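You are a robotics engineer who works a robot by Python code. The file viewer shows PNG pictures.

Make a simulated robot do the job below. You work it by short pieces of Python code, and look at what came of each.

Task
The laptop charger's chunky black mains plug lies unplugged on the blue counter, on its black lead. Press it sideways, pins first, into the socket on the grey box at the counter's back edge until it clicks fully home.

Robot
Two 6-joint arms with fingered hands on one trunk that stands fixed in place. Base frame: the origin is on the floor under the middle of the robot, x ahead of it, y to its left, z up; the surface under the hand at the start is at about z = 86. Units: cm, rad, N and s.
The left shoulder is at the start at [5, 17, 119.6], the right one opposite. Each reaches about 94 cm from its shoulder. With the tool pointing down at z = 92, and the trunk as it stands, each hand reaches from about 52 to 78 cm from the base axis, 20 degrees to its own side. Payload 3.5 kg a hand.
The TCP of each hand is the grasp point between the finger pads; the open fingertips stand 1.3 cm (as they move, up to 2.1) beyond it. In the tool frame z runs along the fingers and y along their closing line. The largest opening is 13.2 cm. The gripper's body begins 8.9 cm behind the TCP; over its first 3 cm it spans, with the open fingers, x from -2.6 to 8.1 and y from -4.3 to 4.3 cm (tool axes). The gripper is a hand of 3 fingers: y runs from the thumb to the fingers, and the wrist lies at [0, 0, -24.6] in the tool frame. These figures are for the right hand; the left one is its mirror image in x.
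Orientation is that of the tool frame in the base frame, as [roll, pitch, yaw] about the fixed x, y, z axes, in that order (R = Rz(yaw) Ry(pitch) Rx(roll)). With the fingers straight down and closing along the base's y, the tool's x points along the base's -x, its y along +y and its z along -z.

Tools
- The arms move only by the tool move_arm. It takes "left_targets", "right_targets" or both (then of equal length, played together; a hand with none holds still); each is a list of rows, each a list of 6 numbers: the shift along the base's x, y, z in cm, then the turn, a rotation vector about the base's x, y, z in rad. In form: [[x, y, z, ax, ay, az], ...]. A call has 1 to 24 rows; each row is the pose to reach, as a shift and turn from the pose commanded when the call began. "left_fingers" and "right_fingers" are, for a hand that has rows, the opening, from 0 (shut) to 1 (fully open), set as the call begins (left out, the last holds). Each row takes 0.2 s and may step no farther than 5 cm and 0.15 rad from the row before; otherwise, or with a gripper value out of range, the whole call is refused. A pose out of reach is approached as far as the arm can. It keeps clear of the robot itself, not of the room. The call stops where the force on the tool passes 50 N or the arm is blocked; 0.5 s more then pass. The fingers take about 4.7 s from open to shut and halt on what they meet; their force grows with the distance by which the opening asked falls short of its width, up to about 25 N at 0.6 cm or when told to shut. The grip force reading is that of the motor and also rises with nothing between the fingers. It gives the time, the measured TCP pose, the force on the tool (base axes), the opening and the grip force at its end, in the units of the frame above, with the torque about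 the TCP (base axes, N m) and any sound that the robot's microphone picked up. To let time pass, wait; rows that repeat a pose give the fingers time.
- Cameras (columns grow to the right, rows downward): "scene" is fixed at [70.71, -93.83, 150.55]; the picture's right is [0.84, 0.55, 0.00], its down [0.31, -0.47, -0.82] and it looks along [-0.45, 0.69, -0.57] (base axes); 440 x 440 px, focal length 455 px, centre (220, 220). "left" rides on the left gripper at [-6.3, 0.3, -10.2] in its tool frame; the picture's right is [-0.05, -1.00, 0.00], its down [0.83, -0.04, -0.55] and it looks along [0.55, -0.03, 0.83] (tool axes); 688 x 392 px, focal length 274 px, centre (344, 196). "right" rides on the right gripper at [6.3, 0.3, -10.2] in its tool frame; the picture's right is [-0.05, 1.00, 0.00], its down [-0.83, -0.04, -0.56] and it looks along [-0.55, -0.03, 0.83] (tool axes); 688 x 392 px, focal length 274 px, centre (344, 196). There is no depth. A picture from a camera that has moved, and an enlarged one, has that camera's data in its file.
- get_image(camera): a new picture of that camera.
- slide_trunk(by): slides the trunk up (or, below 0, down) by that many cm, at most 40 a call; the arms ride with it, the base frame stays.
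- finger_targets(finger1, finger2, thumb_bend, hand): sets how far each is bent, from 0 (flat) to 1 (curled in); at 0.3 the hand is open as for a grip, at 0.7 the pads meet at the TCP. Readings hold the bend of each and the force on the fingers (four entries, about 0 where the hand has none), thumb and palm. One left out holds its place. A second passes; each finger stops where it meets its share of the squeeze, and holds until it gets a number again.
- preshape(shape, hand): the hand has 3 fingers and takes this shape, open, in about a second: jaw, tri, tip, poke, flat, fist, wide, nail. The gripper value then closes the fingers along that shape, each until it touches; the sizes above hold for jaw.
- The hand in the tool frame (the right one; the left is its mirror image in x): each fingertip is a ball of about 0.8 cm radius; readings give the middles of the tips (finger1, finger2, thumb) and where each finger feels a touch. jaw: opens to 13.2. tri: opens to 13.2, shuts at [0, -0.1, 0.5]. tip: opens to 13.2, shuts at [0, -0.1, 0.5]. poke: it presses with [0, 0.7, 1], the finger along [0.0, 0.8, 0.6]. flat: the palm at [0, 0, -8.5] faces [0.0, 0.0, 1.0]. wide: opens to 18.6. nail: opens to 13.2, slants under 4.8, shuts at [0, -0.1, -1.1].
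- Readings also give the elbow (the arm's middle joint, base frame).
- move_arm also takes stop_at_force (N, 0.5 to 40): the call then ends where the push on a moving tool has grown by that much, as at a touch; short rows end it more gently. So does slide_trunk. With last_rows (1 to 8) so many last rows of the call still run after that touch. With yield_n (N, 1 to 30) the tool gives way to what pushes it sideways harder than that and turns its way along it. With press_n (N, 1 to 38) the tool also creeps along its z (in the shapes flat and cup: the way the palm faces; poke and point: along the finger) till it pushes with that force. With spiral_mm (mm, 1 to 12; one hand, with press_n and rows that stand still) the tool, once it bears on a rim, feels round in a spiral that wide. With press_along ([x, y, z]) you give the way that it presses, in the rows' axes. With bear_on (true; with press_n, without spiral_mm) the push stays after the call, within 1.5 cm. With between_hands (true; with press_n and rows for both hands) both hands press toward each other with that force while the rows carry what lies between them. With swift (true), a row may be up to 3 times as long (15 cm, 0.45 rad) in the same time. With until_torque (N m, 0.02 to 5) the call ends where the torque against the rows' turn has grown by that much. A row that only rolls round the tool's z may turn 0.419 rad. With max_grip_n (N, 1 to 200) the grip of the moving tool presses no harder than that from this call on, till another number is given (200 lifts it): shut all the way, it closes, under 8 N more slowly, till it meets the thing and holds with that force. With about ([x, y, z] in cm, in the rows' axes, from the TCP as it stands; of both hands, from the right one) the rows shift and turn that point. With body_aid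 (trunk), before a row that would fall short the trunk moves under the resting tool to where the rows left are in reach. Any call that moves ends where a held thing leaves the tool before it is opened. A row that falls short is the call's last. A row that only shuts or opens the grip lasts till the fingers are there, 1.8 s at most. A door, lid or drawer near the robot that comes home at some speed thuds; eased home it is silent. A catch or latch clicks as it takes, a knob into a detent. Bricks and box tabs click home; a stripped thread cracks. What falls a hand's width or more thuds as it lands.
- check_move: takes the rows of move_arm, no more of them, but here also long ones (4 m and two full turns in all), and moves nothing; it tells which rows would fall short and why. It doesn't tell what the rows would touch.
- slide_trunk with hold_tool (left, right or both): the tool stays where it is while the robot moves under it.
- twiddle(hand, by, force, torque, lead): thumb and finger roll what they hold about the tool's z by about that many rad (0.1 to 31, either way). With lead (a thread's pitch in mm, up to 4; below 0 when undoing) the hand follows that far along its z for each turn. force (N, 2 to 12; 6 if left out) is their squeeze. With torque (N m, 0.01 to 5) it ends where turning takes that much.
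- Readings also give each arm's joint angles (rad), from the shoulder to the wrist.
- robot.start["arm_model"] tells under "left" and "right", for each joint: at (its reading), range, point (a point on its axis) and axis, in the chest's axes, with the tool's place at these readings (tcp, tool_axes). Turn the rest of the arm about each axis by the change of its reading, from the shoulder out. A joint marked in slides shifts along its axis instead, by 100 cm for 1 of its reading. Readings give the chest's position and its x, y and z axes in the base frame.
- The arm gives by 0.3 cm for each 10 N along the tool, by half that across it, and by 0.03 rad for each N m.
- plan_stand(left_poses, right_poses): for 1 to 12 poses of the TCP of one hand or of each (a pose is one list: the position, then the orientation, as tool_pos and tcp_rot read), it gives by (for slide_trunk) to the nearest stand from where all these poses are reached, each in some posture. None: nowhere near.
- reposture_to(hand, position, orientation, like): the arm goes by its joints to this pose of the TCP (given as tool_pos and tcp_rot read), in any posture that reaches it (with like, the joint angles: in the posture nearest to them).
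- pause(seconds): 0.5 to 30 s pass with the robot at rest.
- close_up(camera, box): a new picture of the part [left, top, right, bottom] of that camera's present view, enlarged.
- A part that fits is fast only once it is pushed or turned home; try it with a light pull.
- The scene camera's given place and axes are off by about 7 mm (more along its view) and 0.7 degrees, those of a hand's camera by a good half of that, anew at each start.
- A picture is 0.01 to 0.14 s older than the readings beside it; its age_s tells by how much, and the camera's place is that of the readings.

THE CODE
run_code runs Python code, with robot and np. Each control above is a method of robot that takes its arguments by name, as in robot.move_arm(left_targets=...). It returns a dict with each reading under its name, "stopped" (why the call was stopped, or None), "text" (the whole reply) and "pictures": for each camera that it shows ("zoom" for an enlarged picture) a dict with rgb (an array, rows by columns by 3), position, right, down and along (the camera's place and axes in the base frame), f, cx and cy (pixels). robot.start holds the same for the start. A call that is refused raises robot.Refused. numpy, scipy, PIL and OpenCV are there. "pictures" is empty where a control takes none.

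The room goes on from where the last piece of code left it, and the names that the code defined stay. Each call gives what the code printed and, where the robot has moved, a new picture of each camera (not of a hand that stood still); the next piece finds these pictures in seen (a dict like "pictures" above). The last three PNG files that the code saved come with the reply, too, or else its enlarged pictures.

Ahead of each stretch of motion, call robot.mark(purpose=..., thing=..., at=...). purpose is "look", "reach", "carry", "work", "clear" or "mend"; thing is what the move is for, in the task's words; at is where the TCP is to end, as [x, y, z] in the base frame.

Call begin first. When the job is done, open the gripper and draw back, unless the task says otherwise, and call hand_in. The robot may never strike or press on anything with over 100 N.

Request:
begin()

```text
The code runs in /workdir/runs/start0.
t: 0.0
left_tool_pos: [52.63, -4.02, 117.95]
left_tcp_rot: [3.141, -0.001, -3.14]
left_contact_force: [0.6, 0.6, -0.2]
left_ft_torque: [0.04, 0.02, -0.01]
left_gripper_width: 13.19
left_grip_force: 0.2
left_shape: jaw
left_bend: [0.3, 0.3, 0.3]
left_finger forces: [0.1, 0.0, 0.1, 0.1, 0.0, 0.1]
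left_fingertips: [[-1.17, 7.37, 0.52], [1.21, 7.42, 0.52], [-0.03, -7.56, 0.35]]
left_joint angles: [-0.415, 1.988, 0.0, 0.148, 0.0, -1.988, 1.986]
left_elbow: [44.31, -0.14, 138.76]
right_tool_pos: [40.68, -43.36, 113.22]
right_tcp_rot: [-3.14, 0.0, 3.14]
right_contact_force: [0.3, 0.0, 0.7]
right_ft_torque: [-0.01, -0.02, -0.02]
right_gripper_width: 13.18
right_grip_force: 0.0
right_shape: jaw
right_bend: [0.3, 0.3, 0.3]
right_finger forces: [0.0, 0.0, 0.0, 0.0, 0.0, 0.0]
right_fingertips: [[1.18, 7.43, 0.58], [-1.23, 7.42, 0.5], [0.01, -7.51, 0.34]]
right_joint angles: [0.632, 1.967, 0.0, 0.059, -0.002, -1.965, -2.203]
right_elbow: [33.31, -37.63, 134.37]
trunk travel left (down, up): [-68.1, 2.9]
chest position: [-0.01, -0.02, 119.5]
chest axes: [[1.0, -0.0002, 0.0], [0.0002, 1.0, 0.0005], [0.0, -0.0005, 1.0]]
at 0 s; pictures: scene, right, left
```

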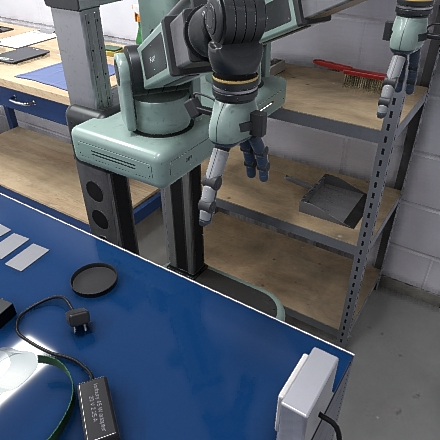

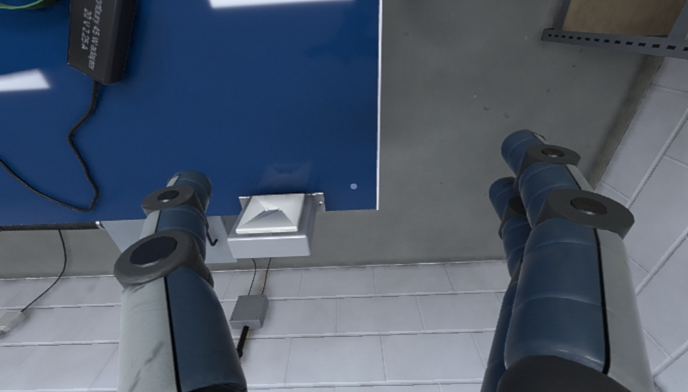

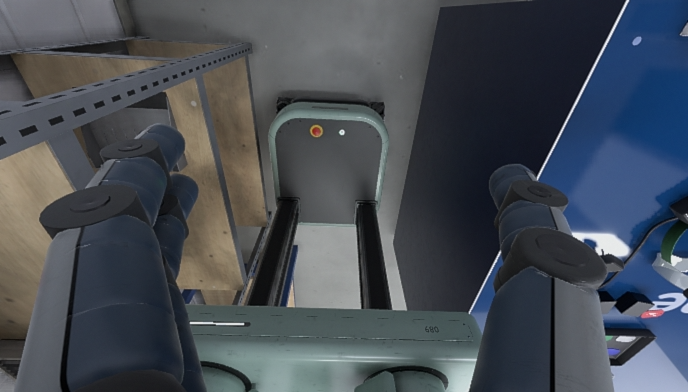

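```python
import json
print(robot.start.keys())
for k,p in robot.start['pictures'].items():
    print(k, {a:(np.round(b,3).tolist() if a!='rgb' else b.shape) for a,b in p.items()})
print(robot.start['arm_model'])
from PIL import Image
z1=robot.close_up(camera='scene', box=[40,280,130,370])
z2=robot.close_up(camera='scene', box=[260,335,365,440])
z3=robot.close_up(camera='right', box=[200,160,360,280])
for i,z in enumerate([z1,z2,z3]):
    p=z['pictures']['zoom']; print({a:(np.round(b,3).tolist() if a!='rgb' else b.shape) for a,b in p.items()})
```

```text
dict_keys(['stopped', 'text', 't', 'left_tool_pos', 'left_tcp_rot', 'left_contact_force', 'left_ft_torque', 'left_gripper_width', 'left_grip_force', 'left_shape', 'left_bend', 'left_finger forces', 'left_fingertips', 'left_joint angles', 'left_elbow', 'right_tool_pos', 'right_tcp_rot', 'right_contact_force', 'right_ft_torque', 'right_gripper_width', 'right_grip_force', 'right_shape', 'right_bend', 'right_finger forces', 'right_fingertips', 'right_joint angles', 'right_elbow', 'trunk travel left (down, up)', 'chest position', 'chest axes', 'pictures', 'arm_model'])
scene {'position': [70.71, -93.83, 150.55], 'right': [0.835, 0.55, 0.0], 'down': [0.313, -0.475, -0.823], 'along': [-0.453, 0.687, -0.568], 'f': 454.9, 'cx': 220.0, 'cy': 220.0, 'age_s': 0.096, 'rgb': (440, 440, 3)}
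right {'position': [34.37, -42.81, 123.49], 'right': [0.053, 0.999, -0.002], 'down': [0.831, -0.042, 0.555], 'along': [0.554, -0.031, -0.832], 'f': 273.8, 'cx': 344.0, 'cy': 196.0, 'age_s': 0.106, 'rgb': (392, 688, 3)}
left {'position': [58.94, -3.71, 128.1], 'right': [0.053, -0.999, 0.001], 'down': [-0.831, -0.044, 0.555], 'along': [-0.554, -0.03, -0.832], 'f': 273.8, 'cx': 344.0, 'cy': 196.0, 'age_s': 0.114, 'rgb': (392, 688, 3)}
{'left': {'at': [-0.41469, 1.9881, 0.00017, 0.14853, 0.00035, -1.98741, 1.98549], 'range': [[-1.8675, 1.8675], [0.66323, 2.40855], [0.0, 0.0], [0.0, 0.27925], [-2.86234, 2.86234], [-2.00713, 2.00713], [-3.00197, 3.00197]], 'point': [[5.0, 17.06, -12.94], [5.0, 17.06, 0.06], [30.11, 6.02, 12.22], [44.21, -0.19, 19.06], [44.21, -0.19, 19.06], [52.58, -3.87, 23.11], [52.58, -3.87, 16.61]], 'axis': [[0.0, 0.0005, 1.0], [-0.4029, -0.9152, 0.0005], [0.0, 0.0, 0.0], [0.8367, -0.3682, 0.4054], [-0.8367, 0.3682, -0.4054], [-0.4031, -0.9152, 0.0008], [-0.0004, 0.0011, 1.0]], 'slides': [False, False, False, True, False, False, False], 'tcp': [52.59, -3.89, -1.52], 'tool_axes': [[-1.0, 0.0001, -0.0004], [0.0001, 1.0, -0.0011], [0.0004, -0.0011, -1.0]]}, 'right': {'at': [0.63251, 1.96699, 0.0, 0.05986, -0.00175, -1.96594, -2.2033], 'range': [[-1.8675, 1.8675], [0.66323, 2.40855], [0.0, 0.0], [0.0, 0.27925], [-2.86234, 2.86234], [-2.00713, 2.00713], [-3.00197, 3.00197]], 'point': [[5.0, -16.94, -12.92], [5.0, -16.94, 0.08], [27.33, -33.29, 11.67], [33.27, -37.64, 14.75], [33.27, -37.64, 14.75], [40.71, -43.1, 18.61], [40.71, -43.11, 12.11]], 'axis': [[0.0, -0.0005, -1.0], [-0.5912, -0.8065, 0.0005], [0.0, 0.0, 0.0], [0.744, -0.5452, 0.3862], [0.744, -0.5452, 0.3862], [-0.5918, -0.8061, 0.0021], [-0.0002, -0.0025, -1.0]], 'slides': [False, False, False, True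, False, False, False], 'tcp': [40.7, -43.16, -6.02], 'tool_axes': [[-1.0, 0.0008, 0.0002], [0.0008, 1.0, -0.0025], [-0.0002, -0.0025, -1.0]]}}
{'position': [70.71, -93.83, 150.55], 'right': [0.835, 0.55, 0.0], 'down': [0.313, -0.475, -0.823], 'along': [-0.453, 0.687, -0.568], 'f': 2223.9, 'cx': 880.0, 'cy': -293.3, 'age_s': 0.096, 'rgb': (440, 440, 3)}
{'position': [70.71, -93.83, 150.55], 'right': [0.835, 0.55, 0.0], 'down': [0.313, -0.475, -0.823], 'along': [-0.453, 0.687, -0.568], 'f': 1906.2, 'cx': -167.6, 'cy': -481.9, 'age_s': 0.096, 'rgb': (440, 440, 3)}
{'position': [34.37, -42.81, 123.49], 'right': [0.053, 0.999, -0.002], 'down': [0.831, -0.042, 0.555], 'along': [0.554, -0.031, -0.832], 'f': 894.4, 'cx': 553.1, 'cy': 117.6, 'age_s': 0.106, 'rgb': (392, 688, 3)}
at 0 s; pictures: 002_zoom.png, 003_zoom.png, 004_zoom.png
```

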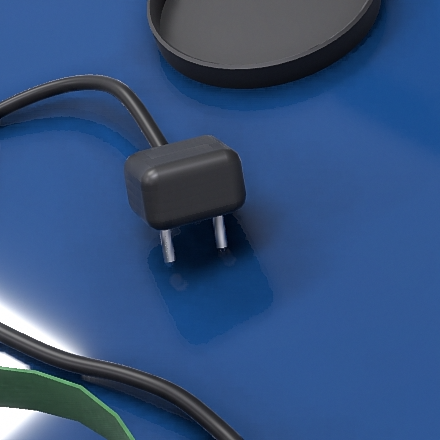

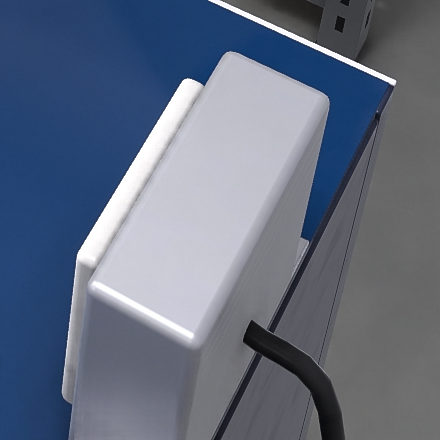

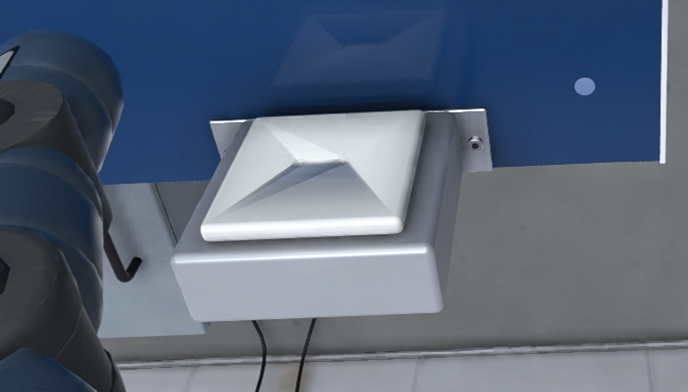

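```python
def ray(p,u,v):
    d=np.array(p['along'])+np.array(p['right'])*(u-p['cx'])/p['f']+np.array(p['down'])*(v-p['cy'])/p['f']
    return np.array(p['position'],float), d/np.linalg.norm(d)
def onz(p,u,v,z):
    o,d=ray(p,u,v); return o+d*(z-o[2])/d[2]
def proj(p,X):
    r=np.array(X,float)-np.array(p['position']); zc=r@np.array(p['along'])
    return np.array([p['cx']+p['f']*(r@np.array(p['right']))/zc, p['cy']+p['f']*(r@np.array(p['down']))/zc])
def tri(*obs):
    A=np.zeros((3,3));b=np.zeros(3);R=[]
    for p,u,v in obs:
        o,d=ray(p,u,v);M=np.eye(3)-np.outer(d,d);A+=M;b+=M@o;R.append((o,M))
    X=np.linalg.solve(A,b)
    return X,[float(np.linalg.norm(M@(X-o))) for o,M in R]
np.set_printoptions(precision=3,suppress=True)
S0=robot.start['pictures']['scene'];R0=robot.start['pictures']['right'];L0=robot.start['pictures']['left']
Z1,Z2,Z3=[z['pictures']['zoom'] for z in (z1,z2,z3)]
print('plug',onz(Z1,187,185,87.5), 'pins',onz(Z1,170,260,87.5),onz(Z1,222,246,87.5),onz(Z1,166,232,87.5),onz(Z1,218,218,87.5))
print('counter corner', onz(S0,354,355,86), onz(R0,378,209,86), tri((S0,354,355),(R0,378,209)))
print('edge',onz(S0,0,187,86),onz(R0,381,0,86),onz(R0,0,224,86))
print('box top corners', tri((Z2,90,285),(Z3,172,260)), tri((Z2,228,53),(Z3,432,247)), tri((Z2,328,95),(Z3,443,311)), tri((Z2,197,342),(Z3,192,320)))
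print('plate top', tri((Z2,78,255),(Z3,203,232)), tri((Z2,187,79),(Z3,402,222)))
print('brick', onz(S0,100,410,88),onz(R0,100,40,88))
z4=robot.close_up(camera='right', box=[230,180,320,245])
z5=robot.close_up(camera='scene', box=[0,220,220,440])
z6=robot.close_up(camera='left', box=[480,150,688,392])
```

```text
plug [ 16.101 -58.845  87.5  ] pins [ 18.4   -61.749  87.5  ] [ 19.489 -60.231  87.5  ] [ 17.24  -60.901  87.5  ] [ 18.336 -59.357  87.5  ]
counter corner [ 61.67  -37.567  86.   ] [ 62.299 -38.59   86.   ] (array([ 61.726, -38.585,  86.969]), [0.15943798431327016, 0.1594379843132703])
edge [-40.846 -36.033  86.   ] [ 33.354 -38.722  86.   ] [  62.201 -105.486   86.   ]
box top corners (array([ 58.058, -59.579,  96.801]), [0.20055733667419937, 0.2005573366742136]) (array([ 57.897, -48.952,  96.936]), [0.06581686966643327, 0.06581686966643287]) (array([ 61.473, -48.883,  97.004]), [0.0201950069641849, 0.020195006964184442]) (array([ 61.579, -59.637,  96.82 ]), [0.06133833569920069, 0.06133833569920287])
plate top (array([ 57.141, -58.347,  96.145]), [0.2811270921752726, 0.28112709217526044]) (array([ 57.045, -50.173,  96.264]), [0.14495839269237684, 0.14495839269234984])
brick [ 33.519 -70.258  88.   ] [ 35.421 -70.594  88.   ]
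at 0 s; pictures: 005_zoom.png, 006_zoom.png, 007_zoom.png
```

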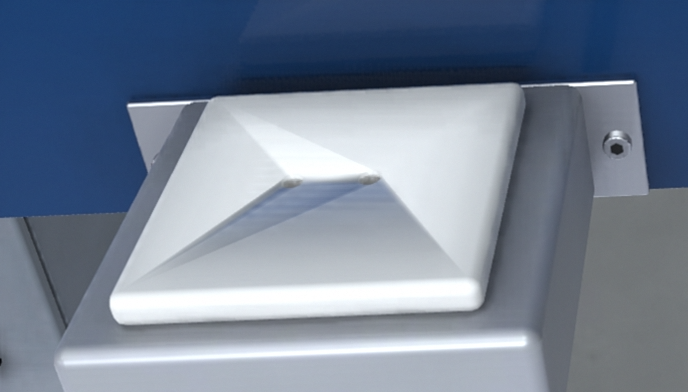

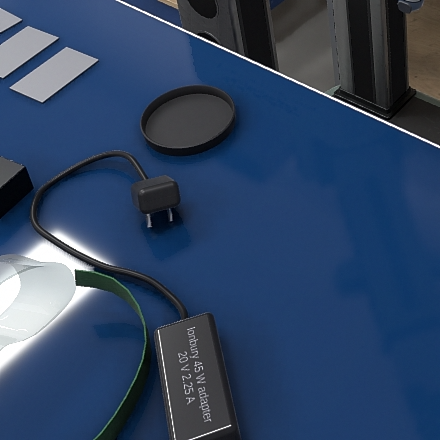

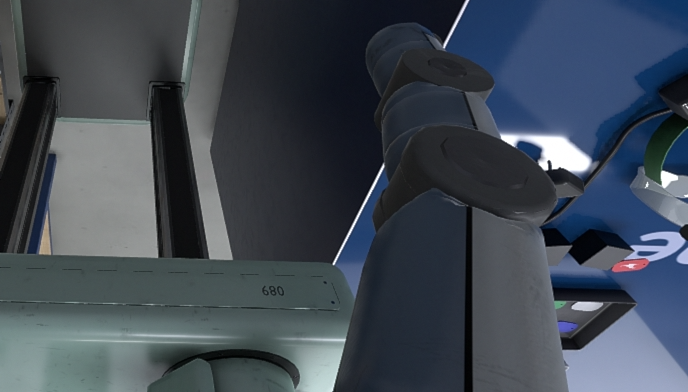

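```python
import cv2
def zoom(cam,box):
    return robot.close_up(camera=cam, box=box)['pictures']['zoom']
def save(p,name,scale=2,gamma=1.0):
    im=p['rgb'] if isinstance(p,dict) else p
    im=(255*(im/255.)**gamma).astype(np.uint8)
    im=cv2.resize(im,None,fx=scale,fy=scale,interpolation=cv2.INTER_CUBIC)
    Image.fromarray(im).save(name)
Z4=z4['pictures']['zoom']
ZP=zoom('scene',[50,295,110,355])
ZL=zoom('left',[570,225,630,285])
save(ZP,'a.png',2,0.6); save(ZL,'b.png',2,0.6)
print({a:b for a,b in ZP.items() if a!='rgb'},{a:b for a,b in ZL.items() if a!='rgb'},ZL['rgb'].shape)
```

```text
{'position': array([ 70.71, -93.83, 150.55]), 'right': array([0.835, 0.55 , 0.   ]), 'down': array([ 0.313, -0.475, -0.823]), 'along': array([-0.453,  0.687, -0.568]), 'f': 3335.9, 'cx': 1246.7, 'cy': -550.0, 'age_s': 0.096} {'position': array([ 58.94,  -3.71, 128.1 ]), 'right': array([ 0.053, -0.999,  0.001]), 'down': array([-0.831, -0.044,  0.555]), 'along': array([-0.554, -0.03 , -0.832]), 'f': 1788.8, 'cx': -1328.5, 'cy': -189.5, 'age_s': 0.114} (392, 688, 3)
at 0 s; pictures: a.png, b.png
```

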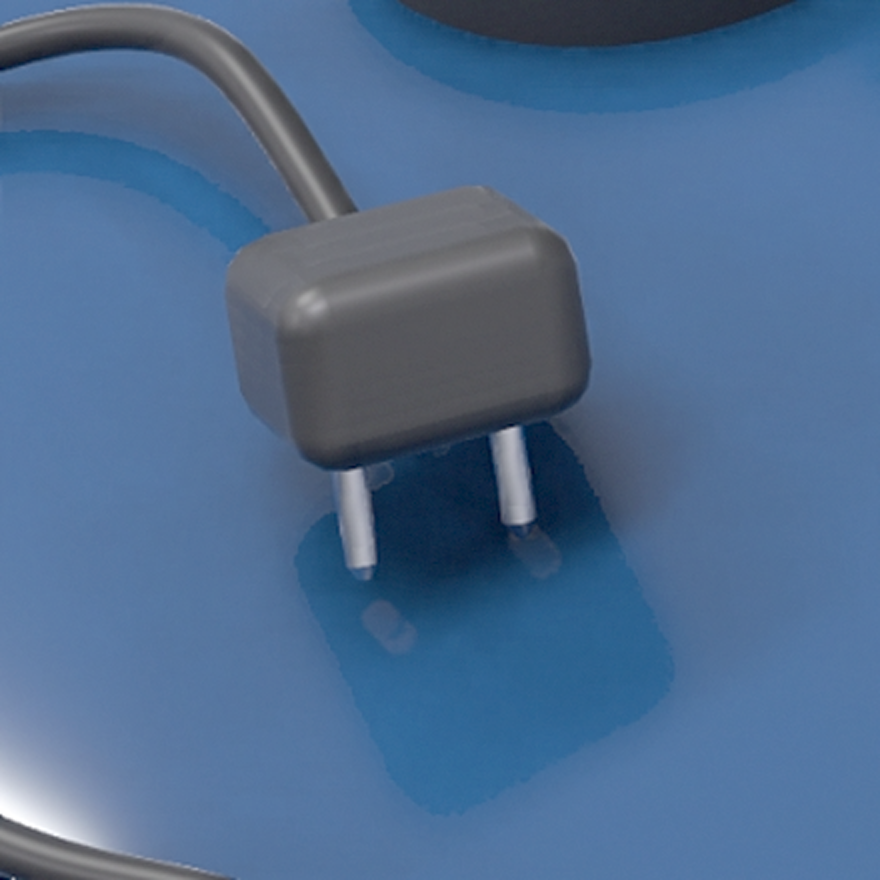

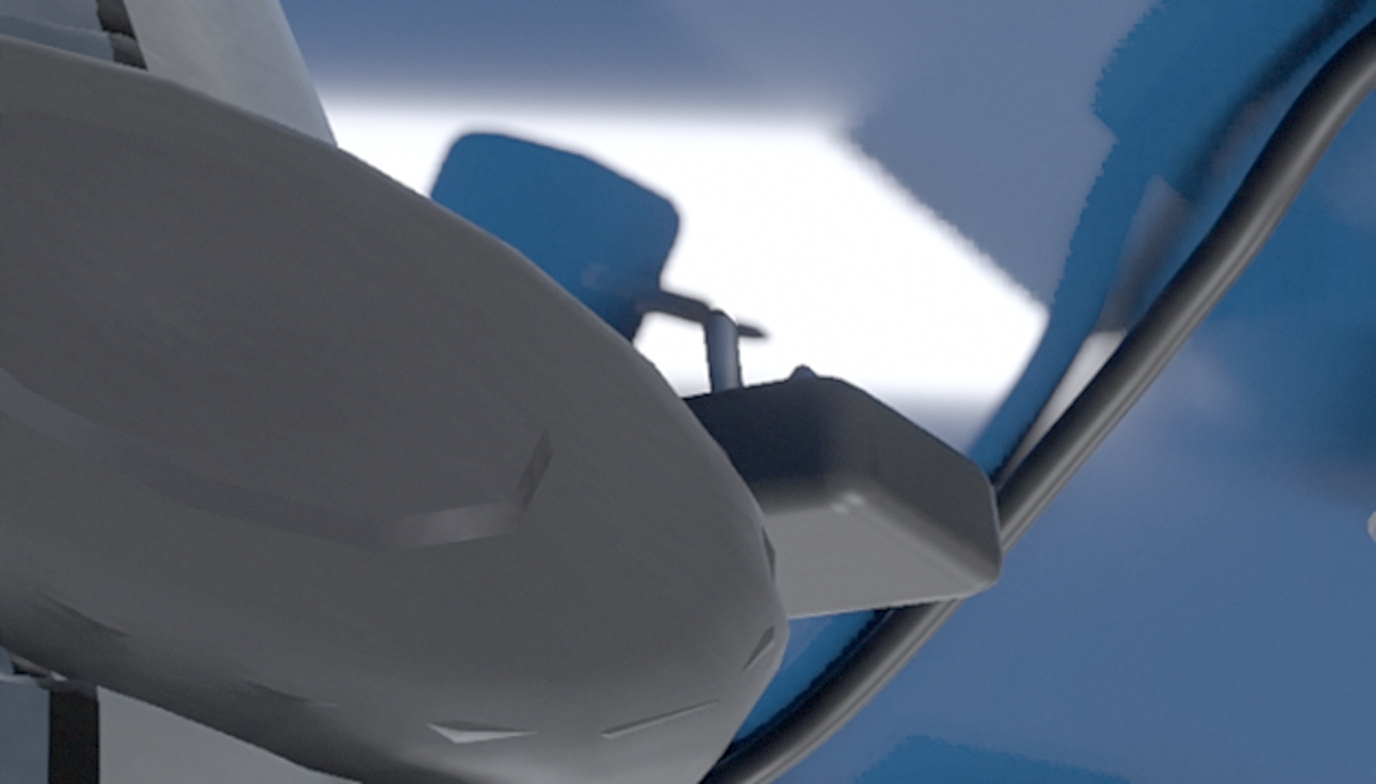

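```python
def h(p,u,v): return (p,u/2,v/2)
t2=tri(h(ZP,521,535),h(ZL,718,312));t1=tri(h(ZP,363,578),h(ZL,803,368));print(t2,t1)
print('refl tip1',tri(h(ZP,372,603),h(ZL,768,333)))
def pl(p,a,b,mir=False):
    n=np.cross(ray(p,a[0]/2,a[1]/2)[1],ray(p,b[0]/2,b[1]/2)[1]);n/=np.linalg.norm(n)
    if mir:n[2]*=-1
    return n
N=np.array([pl(ZP,(350,470),(363,578)),pl(ZP,(507,430),(521,535)),pl(ZL,(726,390),(719,318)),pl(ZL,(712,315),(645,297),True),pl(ZP,(372,605),(405,645),True)])
u,s,vt=np.linalg.svd(N);print(s,vt[-1])
print('corner top right', tri(h(ZP,540,240),h(ZL,850,502)))
print('corner top left', tri(h(ZP,305,310),h(ZL,993,575)))
print('corner bot right', tri(h(ZP,578,395),h(ZL,835,385)))
```

```text
(array([ 20.017, -60.289,  86.755]), [0.7066814284130009, 0.7066814284130023]) (array([ 19.154, -61.986,  87.053]), [0.7002342147306448, 0.7002342147306464])
refl tip1 (array([ 19.163, -61.914,  86.424]), [0.8033192050913607, 0.8033192050913474])
[1.775 1.36  0.029] [ 0.385 -0.368 -0.846]
corner top right (array([ 20.002, -59.086,  90.83 ]), [0.7008478388262503, 0.7008478388262485])
corner top left (array([ 18.92 , -61.677,  91.235]), [0.7366365158643541, 0.7366365158643556])
corner bot right (array([ 20.884, -59.658,  89.205]), [0.6826257523896421, 0.6826257523896304])
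at 0 s; pictures: none, as the robot has not moved
```

```python
from scipy.spatial.transform import Rotation as Rot
ZH=zoom('scene',[150,60,320,230]); save(ZH,'a.png',2,0.8)
ZC=zoom('scene',[0,260,180,440]); save(ZC,'b.png',2,0.8)
Z5=z5['pictures']['zoom']
pts=[(146,180),(135,160),(118,153),(90,160),(60,175),(40,195),(34,215),(45,235),(70,252),(100,267),(140,277),(165,293),(185,316)]
C=np.array([onz(Z5,u,v,87.3) for u,v in pts]);print(C,np.linalg.norm(np.diff(C,axis=0),axis=1).sum())
print('dish',onz(Z5,188,117,87.8),onz(Z5,235,108,87.8),onz(Z5,178,148,87.8))
print('brick',[onz(Z5,u,v,89.5) for u,v in[(158,327),(212,313),(233,428)]])
def frame(w,elev):
    w=np.array(w,float);w/=np.linalg.norm(w);y=-w
    f=np.cross(w,[0,0,1]);f/=np.linalg.norm(f);up=np.cross(f,w)
    z=np.cos(elev)*f-np.sin(elev)*up;x=np.cross(y,z)
    return np.column_stack([x,y,z])
def pose(p,R): return list(map(float,p))+list(map(float,Rot.from_matrix(R).as_euler('xyz')))
for w in ([.447,.88,-.155],[.447,.88,0]):
  for e in (70,78,83,90):
    R=frame(w,np.radians(e));p=np.array([18.5,-60,89.3])
    print(w,e,np.linalg.norm(p-24.6*R[:,2]-[5,-17,119.6]),robot.plan_stand(right_poses=[pose(p,R),pose(p-6*R[:,2],R),pose([55,-54.3,91.5],frame([0,1,0],np.radians(e-58)))])['text'])
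```

```text
[[ 13.567 -57.895  87.3  ]
 [ 10.612 -56.648  87.3  ]
 [  8.462 -56.908  87.3  ]
 [  6.948 -59.061  87.3  ]
 [  6.19  -61.97   87.3  ]
 [  6.782 -64.657  87.3  ]
 [  8.411 -66.515  87.3  ]
 [ 11.229 -67.454  87.3  ]
 [ 14.664 -67.467  87.3  ]
 [ 18.156 -67.104  87.3  ]
 [ 21.838 -65.934  87.3  ]
 [ 24.845 -65.904  87.3  ]
 [ 27.907 -66.578  87.3  ]] 36.15491339514193
dish [ 10.8   -49.743  87.8  ] [ 13.841 -46.085  87.8  ] [ 13.324 -53.489  87.8  ]
brick [array([ 28.387, -69.387,  89.5  ]), array([ 30.967, -66.159,  89.5  ]), array([ 39.05 , -72.194,  89.5  ])]
[0.447, 0.88, -0.155] 70 37.539984130283806 by: -30.0
[0.447, 0.88, -0.155] 78 39.38357919148213 by: -30.0
[0.447, 0.88, -0.155] 83 40.73954740641356 by: -20.0
[0.447, 0.88, -0.155] 90 42.84662246468777 by: -10.0
[0.447, 0.88, 0] 70 40.29159814913308 by: -30.0
[0.447, 0.88, 0] 78 42.118795564192375 by: -20.0
[0.447, 0.88, 0] 83 43.42716756193262 by: 0.0
[0.447, 0.88, 0] 90 45.42840521083697 by: 0.0
at 0 s; pictures: scene, a.png, b.png
```

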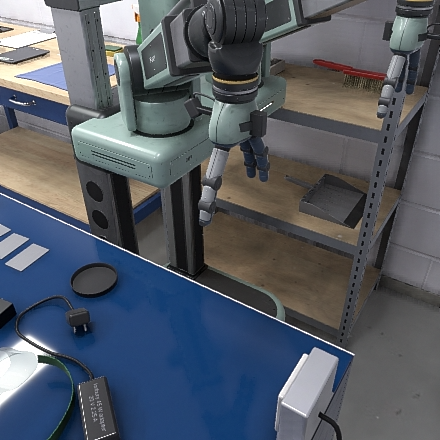

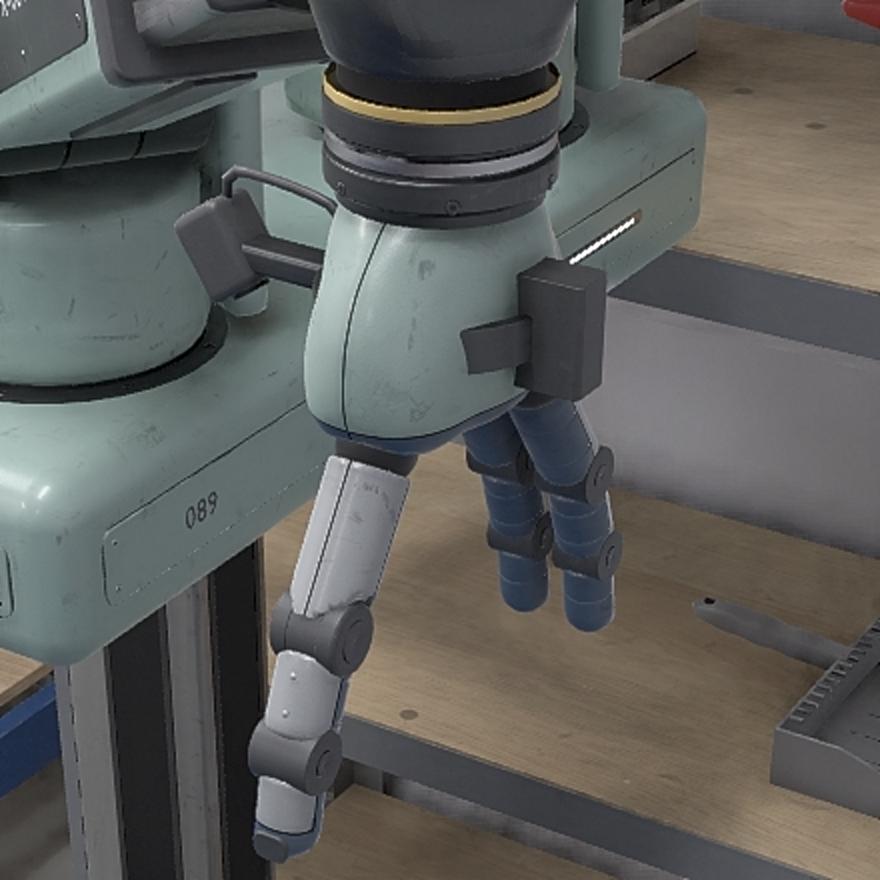

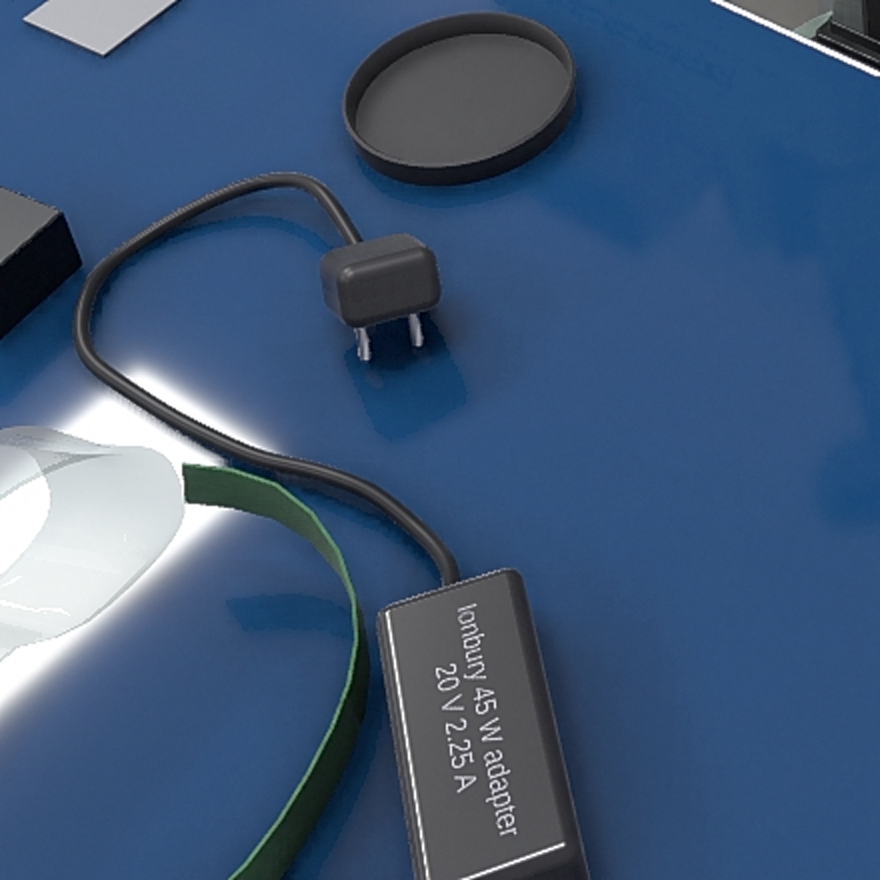

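```python
from scipy.optimize import least_squares, minimize_scalar
def sc(L): return [(u/2,v/2) for u,v in L]
silS=sc([(226,290),(232,262),(250,244),(275,234),(360,211),(420,196),(470,186),(490,187),(520,205),(560,233),(575,255),(583,300),(591,355),(588,390),(575,407),(550,418),(450,443),(380,462),(335,471),(310,463),(290,445),(250,417),(238,395),(231,340)])
mirS=sc([(297,555),(305,527),(330,513),(320,620),(360,710),(395,785),(420,808),(450,815),(500,795),(580,752),(650,712),(672,685),(672,655),(640,585),(605,505),(575,445),(555,425)])
silL=sc([(690,397),(750,386),(815,377),(845,382),(900,415),(975,460),(993,485),(1000,530),(1001,570),(985,590),(950,600),(870,609),(795,617)])
mirL=sc([(433,190),(450,150),(470,132),(500,133),(580,155),(665,197),(679,220),(672,255),(660,287),(643,317),(635,338)])
def rays(p,pts,off=np.zeros(3),mirz=None):
    D=np.array([ray(p,u,v)[1] for u,v in pts]);o=np.array(p['position'],float)+off
    if mirz is not None:
        D=D*[1,1,-1];o=np.array([o[0],o[1],2*mirz-o[2]])
    return o,D
def silres(o,D,c,R,hd,r):
    ol=R.T@(o-c);Dl=D@R;t0=-(Dl@ol);lo=t0-5;hi=t0+5
    def f(t):
        q=np.abs(ol+Dl*t[:,None])-(hd-r)
        return np.linalg.norm(np.maximum(q,0),axis=1)+np.minimum(q.max(1),0)-r
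    for _ in range(45):
        a=lo+(hi-lo)*.382;b=lo+(hi-lo)*.618;m=f(a)<f(b);hi=np.where(m,b,hi);lo=np.where(m,lo,a)
    return f((lo+hi)/2)
def ptres(o,D,X): r=X-o;return r-D*(r@D)
def lineres(o,D,X,d): n=np.cross(D,d);return [(X-o)@n/np.linalg.norm(n)]
# plug frame: x = n (away from lead), y = -w, z = pins
def unpack(q): return q[:3],Rot.from_rotvec(q[3:6]).as_matrix()@Rp0,q[6:9],q[9],q[10],q[11],q[12]
Rp0=frame([.447,.88,-.155],np.radians(58))
def res0(q):
    c,R,hd,r,e,L,zt=unpack(q);offL=q[13:16]
    out=[silres(*rays(ZP,silS),c,R,hd,r),silres(*rays(ZP,mirS,mirz=zt),c,R,hd,r),silres(*rays(ZL,silL,offL),c,R,hd,r),silres(*rays(ZL,mirL,offL,zt),c,R,hd,r)]
    T1=c+R@[e,.95,hd[2]+L];T2=c+R@[e,-.95,hd[2]+L]
    for p,uv,off,mz,T in [(ZP,(363,580),0,None,T1),(ZP,(521,537),0,None,T2),(ZL,(803,366),offL,None,T1),(ZL,(718,310),offL,None,T2),(ZL,(768,333),offL,zt,T1)]:
        o,D=rays(p,sc([uv]),off,mz);out.append(ptres(o,D[0],T))
    for p,uv,off,mz,T in [(ZP,(350,475),0,None,T1),(ZP,(507,435),0,None,T2),(ZL,(726,388),offL,None,T2),(ZL,(660,302),offL,zt,T2)]:
        o,D=rays(p,sc([uv]),off,mz);out.append(lineres(o,D[0],T,R[:,2]))
    out.append(offL*0.01)
    return np.concatenate(out)
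q0=np.r_[18.5,-60,89.3,0,0,0,2,1.85,1.1,.5,0,1.9,86.8,0,0,0]
s=least_squares(res0,q0,diff_step=None);qq=s.x;print(qq,np.std(s.fun));print(unpack(qq)[1])
# socket
for x in (56.8,57.0,57.2):
    def onx(p,u,v):
        o,d=ray(p,u,v);return o+d*(x-o[0])/d[0]
    print(x,onx(Z4,289,183),onx(Z4,370,179),'corners',[onx(Z4,*a) for a in [(212,97),(518,85),(478,282),(114,294)]])
```

```text
[ 19.01  -60.726  91.049  -0.003   0.055   0.001   1.935   1.758   1.141
   0.57    0.062   1.718  88.472  -0.739  -1.681   1.388] 0.037033904515248336
[[ 0.821 -0.437  0.367]
 [-0.308 -0.881 -0.36 ]
 [ 0.48   0.182 -0.858]]
56.8 [ 56.8   -55.068  92.621] [ 56.8   -53.168  92.595] corners [array([ 56.8  , -57.965,  88.79 ]), array([ 56.8  , -50.17 ,  88.842]), array([ 56.8 , -50.07,  96.48]), array([ 56.8  , -57.946,  96.404])]
57.0 [ 57.    -55.177  92.346] [ 57.   -53.26  92.32] corners [array([ 57.  , -58.1 ,  88.48]), array([ 57.   , -50.236,  88.533]), array([ 57.   , -50.135,  96.239]), array([ 57.   , -58.081,  96.163])]
57.2 [ 57.2   -55.287  92.071] [ 57.2   -53.353  92.044] corners [array([ 57.2  , -58.235,  88.171]), array([ 57.2  , -50.301,  88.224]), array([ 57.2  , -50.2  ,  95.998]), array([ 57.2  , -58.216,  95.921])]
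at 0 s; pictures: none, as the robot has not moved
```

```python
AM=robot.start['arm_model']['right']
def fk(j,chest=119.5):
    p=np.array(AM['tcp'],float);R=np.array(AM['tool_axes'],float).T
    for i in range(6,-1,-1):
        a=np.array(AM['axis'][i]);dq=j[i]-AM['at'][i];o=np.array(AM['point'][i])
        if AM['slides'][i]: p=p+a*100*dq
        elif np.linalg.norm(a)>0:
            Q=Rot.from_rotvec(a/np.linalg.norm(a)*dq).as_matrix();p=o+Q@(p-o);R=Q@R
    return p+[0,0,chest],R
def ik(p,R,j0,chest=119.5):
    def f(j):
        pp,RR=fk(j,chest);return np.r_[pp-p,30*Rot.from_matrix(RR@R.T).as_rotvec(),j[2]]
    return least_squares(f,j0).x
def st(r): return np.array(r['right_tool_pos'],float),Rot.from_euler('xyz',r['right_tcp_rot']).as_matrix()
cmdP,cmdR=st(robot.start)
def torows(poses): return [list(map(float,np.r_[p-cmdP,Rot.from_matrix(R@cmdR.T).as_rotvec()])) for p,R in poses]
def steps(poses):
    a=[(cmdP,cmdR)]+list(poses)
    return max(np.linalg.norm(a[i+1][0]-a[i][0]) for i in range(len(poses))),max(Rot.from_matrix(a[i+1][1]@a[i][1].T).magnitude() for i in range(len(poses)))
Rp=unpack(qq)[1];cp=np.array([17.6,-59.8,89.45])
TILT=np.radians(16)
Rg=Rp@Rot.from_rotvec([0,-TILT,0]).as_matrix();G=cp-1.2*Rg[:,2];print(Rg,G)
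j0=np.array(robot.start['right_joint angles'])
jg=ik(G,Rg,[1.3,2,0,0.02,0,-1.8,.8],119.5-27);print('grasp',jg)
pre=G-4*Rg[:,2]+[0,0,3]
jp=ik(pre,Rg,jg,119.5-27);print('pre',jp)
jp1=jp.copy();jp1[6]-=0.2
poses=[fk(j0+(jp1-j0)*s) for s in np.linspace(0,1,25)[1:]]
print(steps(poses)); print([p for p,R in poses[3::4]])
rows=torows(poses);print(np.array(rows)[-6:])
print(robot.check_move(right_targets=rows)['text'])
Ri=frame([0,1,0],TILT)
for ch in (119.5,110,100,92.5): print(ch,ik(np.array([54.6,-54.2,92.6]),Ri,[1,1.3,0,.05,-1.4,-1,1.5],ch),ik(np.array([49,-54.2,92.6]),Ri,[1,1.3,0,.05,-1.4,-1,1.5],ch))
```

```text
[[ 0.891 -0.437  0.126]
 [-0.395 -0.881 -0.261]
 [ 0.225  0.182 -0.957]] [ 17.449 -59.487  90.599]
grasp [ 1.318  2.095 -0.     0.011  0.059 -1.806  0.714]
pre [ 1.325  2.236 -0.     0.04   0.064 -1.948  0.717]
(np.float64(1.3004379326628885), 0.1416555307618955)
[array([ 37.592, -46.87 , 115.309]), array([ 34.077, -50.211, 117.162]), array([ 30.182, -53.078, 119.003]), array([ 25.978, -55.428, 120.83 ]), array([ 21.538, -57.224, 122.639]), array([ 16.943, -58.442, 124.426])]
[[-18.014 -13.468   8.968   0.113  -0.302  -2.66 ]
 [-19.142 -13.864   9.419   0.137  -0.324  -2.798]
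 [-20.279 -14.223   9.868   0.164  -0.347  -2.934]
 [-21.425 -14.546  10.315   0.194  -0.371  -3.07 ]
 [-22.578 -14.833  10.762  -0.215   0.372   3.015]
 [-23.737 -15.082  11.206  -0.231   0.363   2.874]]
right hand would fall short: row 23, 24 (row 23: joint 5 at its end (1 is at the shoulder); short by 1.1 cm and 5.201 rad; another posture of the arm reaches the last pose; with body_aid the robot looks for a place from which the rows are in reach)
right fingertips at the last pose, as now bent (base frame): [[16.3, -65.7, 126.1], [14.0, -65.1, 125.6], [18.9, -51.3, 122.6]]
119.5 [ 0.963  1.152 -0.     0.077  1.535 -0.91  -0.318] [ 1.071  1.126 -0.     0.05  -1.631  1.008  2.787]
110 [ 0.963  1.339 -0.     0.046  1.393 -0.931 -0.084] [ 1.071  1.323 -0.     0.018 -1.752  1.032  3.017]
100 [ 0.963  1.555 -0.     0.034  1.245 -0.985  0.172] [ 1.072  1.554  0.     0.005  1.264 -1.088  0.131]
92.5 [ 0.963  1.719  0.     0.039  1.15  -1.045  0.352] [ 1.072  1.729  0.     0.01   1.183 -1.148  0.315]
at 0 s; pictures: scene
```

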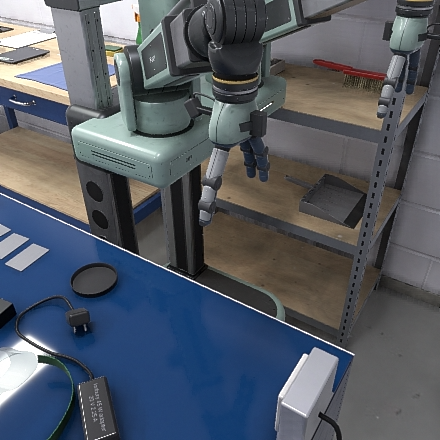

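```python
def torows(poses):
    out=[];prev=np.zeros(3)
    for p,R in poses:
        v=Rot.from_matrix(R@cmdR.T).as_rotvec();a=np.linalg.norm(v)
        if a>1e-6:
            v2=v/a*(a-2*np.pi)
            if np.linalg.norm(v2-prev)<np.linalg.norm(v-prev): v=v2
        prev=v;out.append(list(map(float,np.r_[p-cmdP,v])))
    return out
rows=torows(poses);print(np.linalg.norm(np.diff(np.array(rows)[:,3:],axis=0),axis=1).max())
print(robot.check_move(right_targets=rows)['text'])
# what lies under the left hand, which rides down with the trunk
print(proj(L0,[52.6,-4,88]),proj(L0,[52.6,5,88]),proj(L0,[52.6,-13,88]))
print('trunk platform corners',tri((S0,160,167),(L0,472,312)))
```

```text
0.14219312533134001
every row is in reach
right fingertips at the last pose, as now bent (base frame): [[16.3, -65.7, 126.1], [14.0, -65.1, 125.6], [18.9, -51.3, 122.6]]
[343.472  69.885] [276.245  66.01 ] [409.725  73.705]
trunk platform corners (array([ 14.127, -28.615, 101.751]), [3.2868794501662424, 3.286879450166268])
at 0 s; pictures: scene
```

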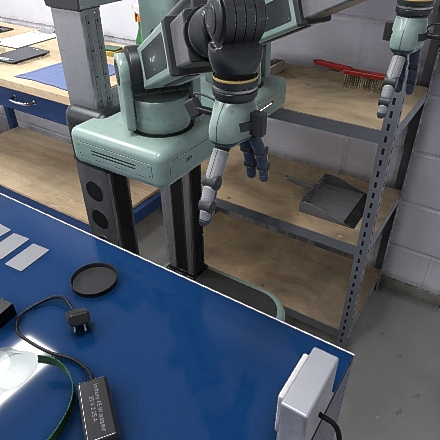

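```python
def show(r):
    print('stopped:',r['stopped'])
    print('\n'.join(l for l in r['text'].split('\n') if not l.startswith('left_') and not l.startswith('chest axes')))
def go(poses,**kw):
    global cmdP,cmdR
    r=robot.move_arm(right_targets=torows(poses),**kw)
    if r['stopped'] is None and 'press_n' not in kw: cmdP,cmdR=np.array(poses[-1][0],float),poses[-1][1]
    else: cmdP,cmdR=st(r)
    show(r);return r
robot.mark(purpose='reach',thing='mains plug',at=[float(v) for v in poses[-1][0]])
r1=go(poses,right_fingers=0.58)
R1=r1['pictures']['right'];u,v=proj(R1,cp);print(u,v,cmdP)
ZA=zoom('right',[int(u-57),int(v-33),int(u+57),int(v+33)]);save(ZA,'a.png',2,0.6)
```

```text
stopped: None
t: 5.5
right_tool_pos: [17.0, -58.39, 124.45]
right_tcp_rot: [2.915, -0.187, -0.216]
right_contact_force: [0.3, -1.0, -0.3]
right_ft_torque: [0.0, 0.01, -0.03]
right_gripper_width: 7.58
right_grip_force: 0.1
right_shape: jaw
right_bend: [0.47, 0.47, 0.47]
right_finger forces: [0.1, 0.0, 0.0, 0.1, 0.1, 0.0]
right_fingertips: [[1.25, 4.63, 0.45], [-1.14, 4.66, 0.57], [-0.01, -4.69, 0.43]]
right_joint angles: [1.323, 2.243, 0.0, 0.04, 0.066, -1.957, 0.518]
right_elbow: [11.75, -44.33, 142.04]
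right joints allow a turn about the tool's z of: [2.443, -3.491]
trunk travel left (down, up): [-68.1, 2.9]
chest position: [-0.05, -0.04, 119.5]
Traceback (most recent call last):
  File "code9", line 13, in <module>
    R1=r1['pictures']['right'];u,v=proj(R1,cp);print(u,v,cmdP)
       ~~~~~~~~~~~~~~^^^^^^^^^
KeyError: 'right'
at 6 s; pictures: scene, right
```

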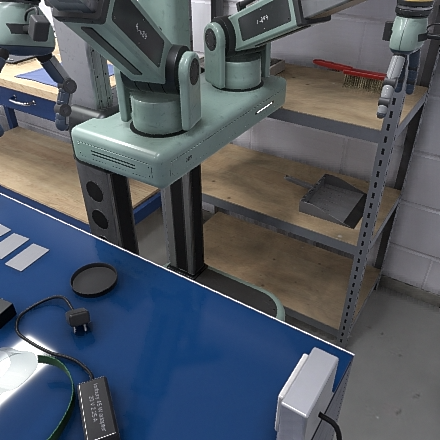

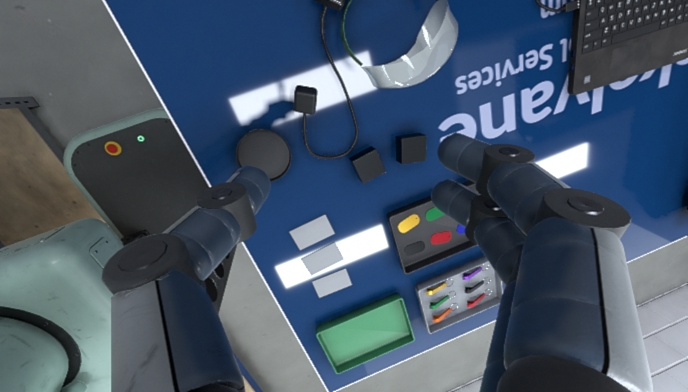

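```python
R1=seen['right'];u,v=proj(R1,cp);print(u,v,cmdP)
ZA=zoom('right',[240,66,354,131]);save(ZA,'a.png',2,0.6)
```

```text
304.83140371018146 104.51569026385093 [ 16.943 -58.442 124.426]
at 6 s; pictures: a.png
```

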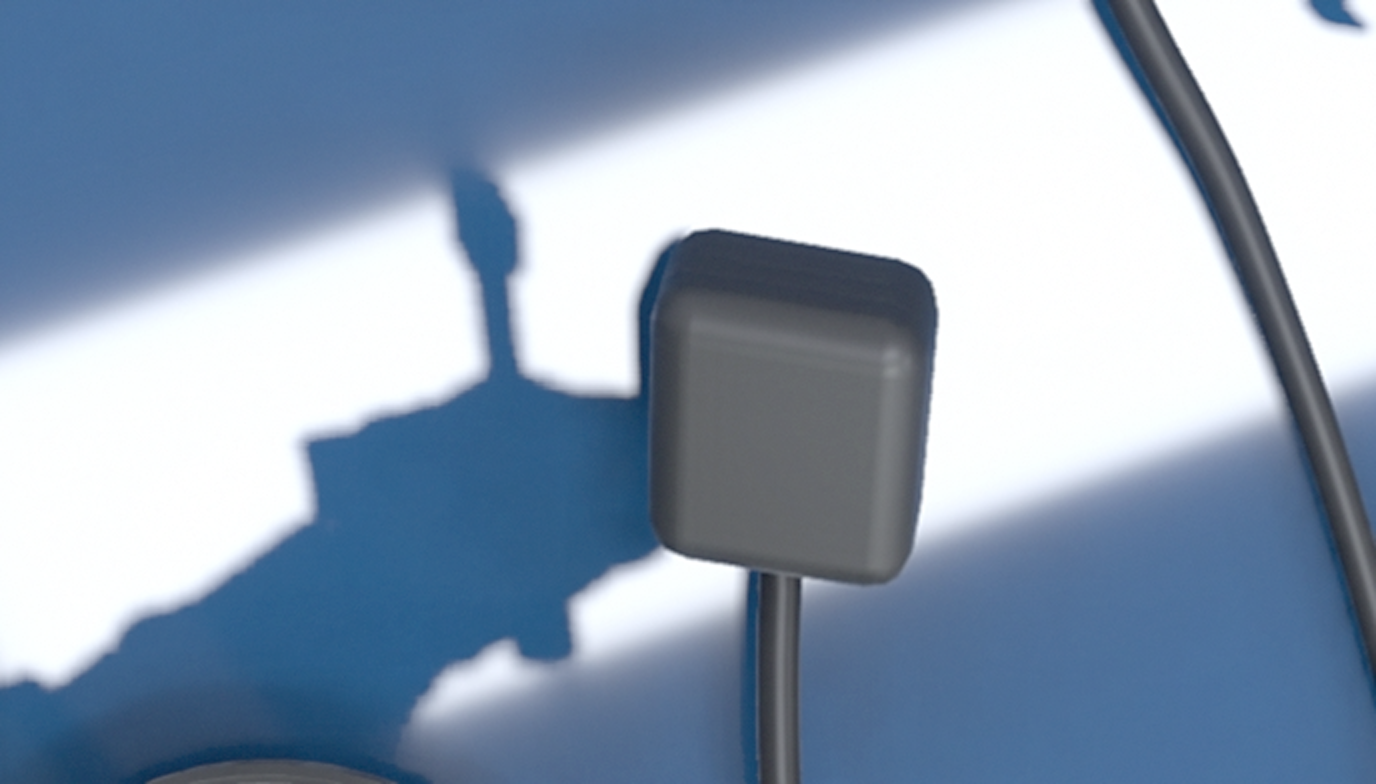

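```python
S1=seen['scene']
pc=[onz(S1,u,v,104) for u,v in[(74,132),(125,160),(285,85)]]+[onz(S1,u,v,98) for u,v in[(75,160),(127,184)]]
print(pc)
ce=[onz(R1,u,v,86.8) for u,v in[(106,0),(205,175),(326,390)]];print(ce)
if min(p[1] for p in pc)>-34 and max(p[1] for p in ce)<-36:
    robot.mark(purpose='reach',thing='mains plug',at=[16.9,-58.4,97.4])
    r=robot.slide_trunk(by=-27);show(r);cmdP=cmdP+[0,0,-27]
```

```text
[array([-18.142, -25.31 , 104.   ]), array([  3.068, -29.57 , 104.   ]), array([  9.536,  36.333, 104.   ]), array([-16.139, -28.197,  98.   ]), array([  3.042, -29.907,  98.   ])]
[array([ 37.845, -39.941,  86.8  ]), array([ 12.052, -39.805,  86.8  ]), array([-52.931, -39.317,  86.8  ])]
stopped: None
t: 9.4
right_tool_pos: [17.0, -58.35, 97.61]
right_tcp_rot: [2.915, -0.185, -0.214]
right_contact_force: [0.8, -0.7, 0.7]
right_ft_torque: [-0.01, -0.01, 0.0]
right_gripper_width: 7.58
right_grip_force: 0.2
right_shape: jaw
right_bend: [0.47, 0.47, 0.47]
right_finger forces: [0.0, 0.1, 0.0, 0.0, 0.0, 0.0]
right_fingertips: [[1.25, 4.63, 0.45], [-1.14, 4.66, 0.57], [-0.01, -4.69, 0.43]]
right_joint angles: [1.323, 2.243, 0.0, 0.04, 0.065, -1.957, 0.517]
right_elbow: [11.79, -44.25, 115.14]
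trunk travel left (down, up): [-41.1, 29.9]
chest position: [-0.01, -0.06, 92.66]
at 9 s; pictures: scene, right, left
```

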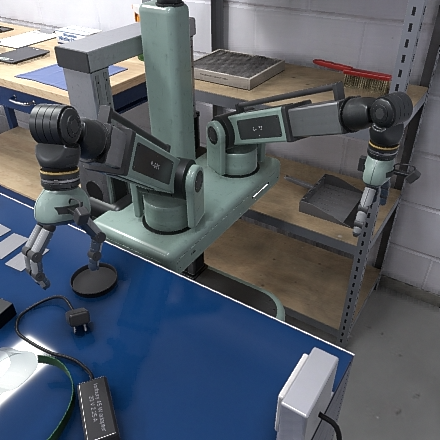

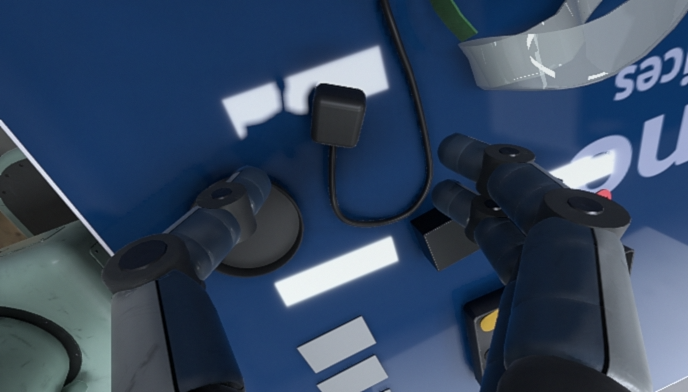

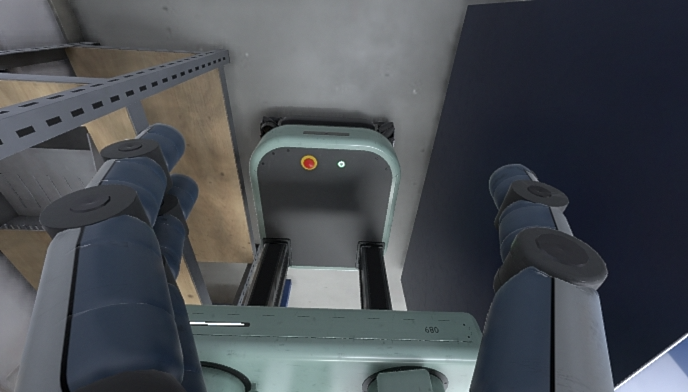

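```python
r2=r;R2=seen['right'];S2=seen['scene']
ZB=zoom('right',[270,76,410,156]);save(ZB,'a.png',2,0.5)
ZF=zoom('right',[200,105,520,287]);save(ZF,'b.png',2,0.6)
ZS2=zoom('scene',[10,230,130,350]);save(ZS2,'c.png',2,0.6)
```

```text
at 9 s; pictures: a.png, b.png, c.png
```

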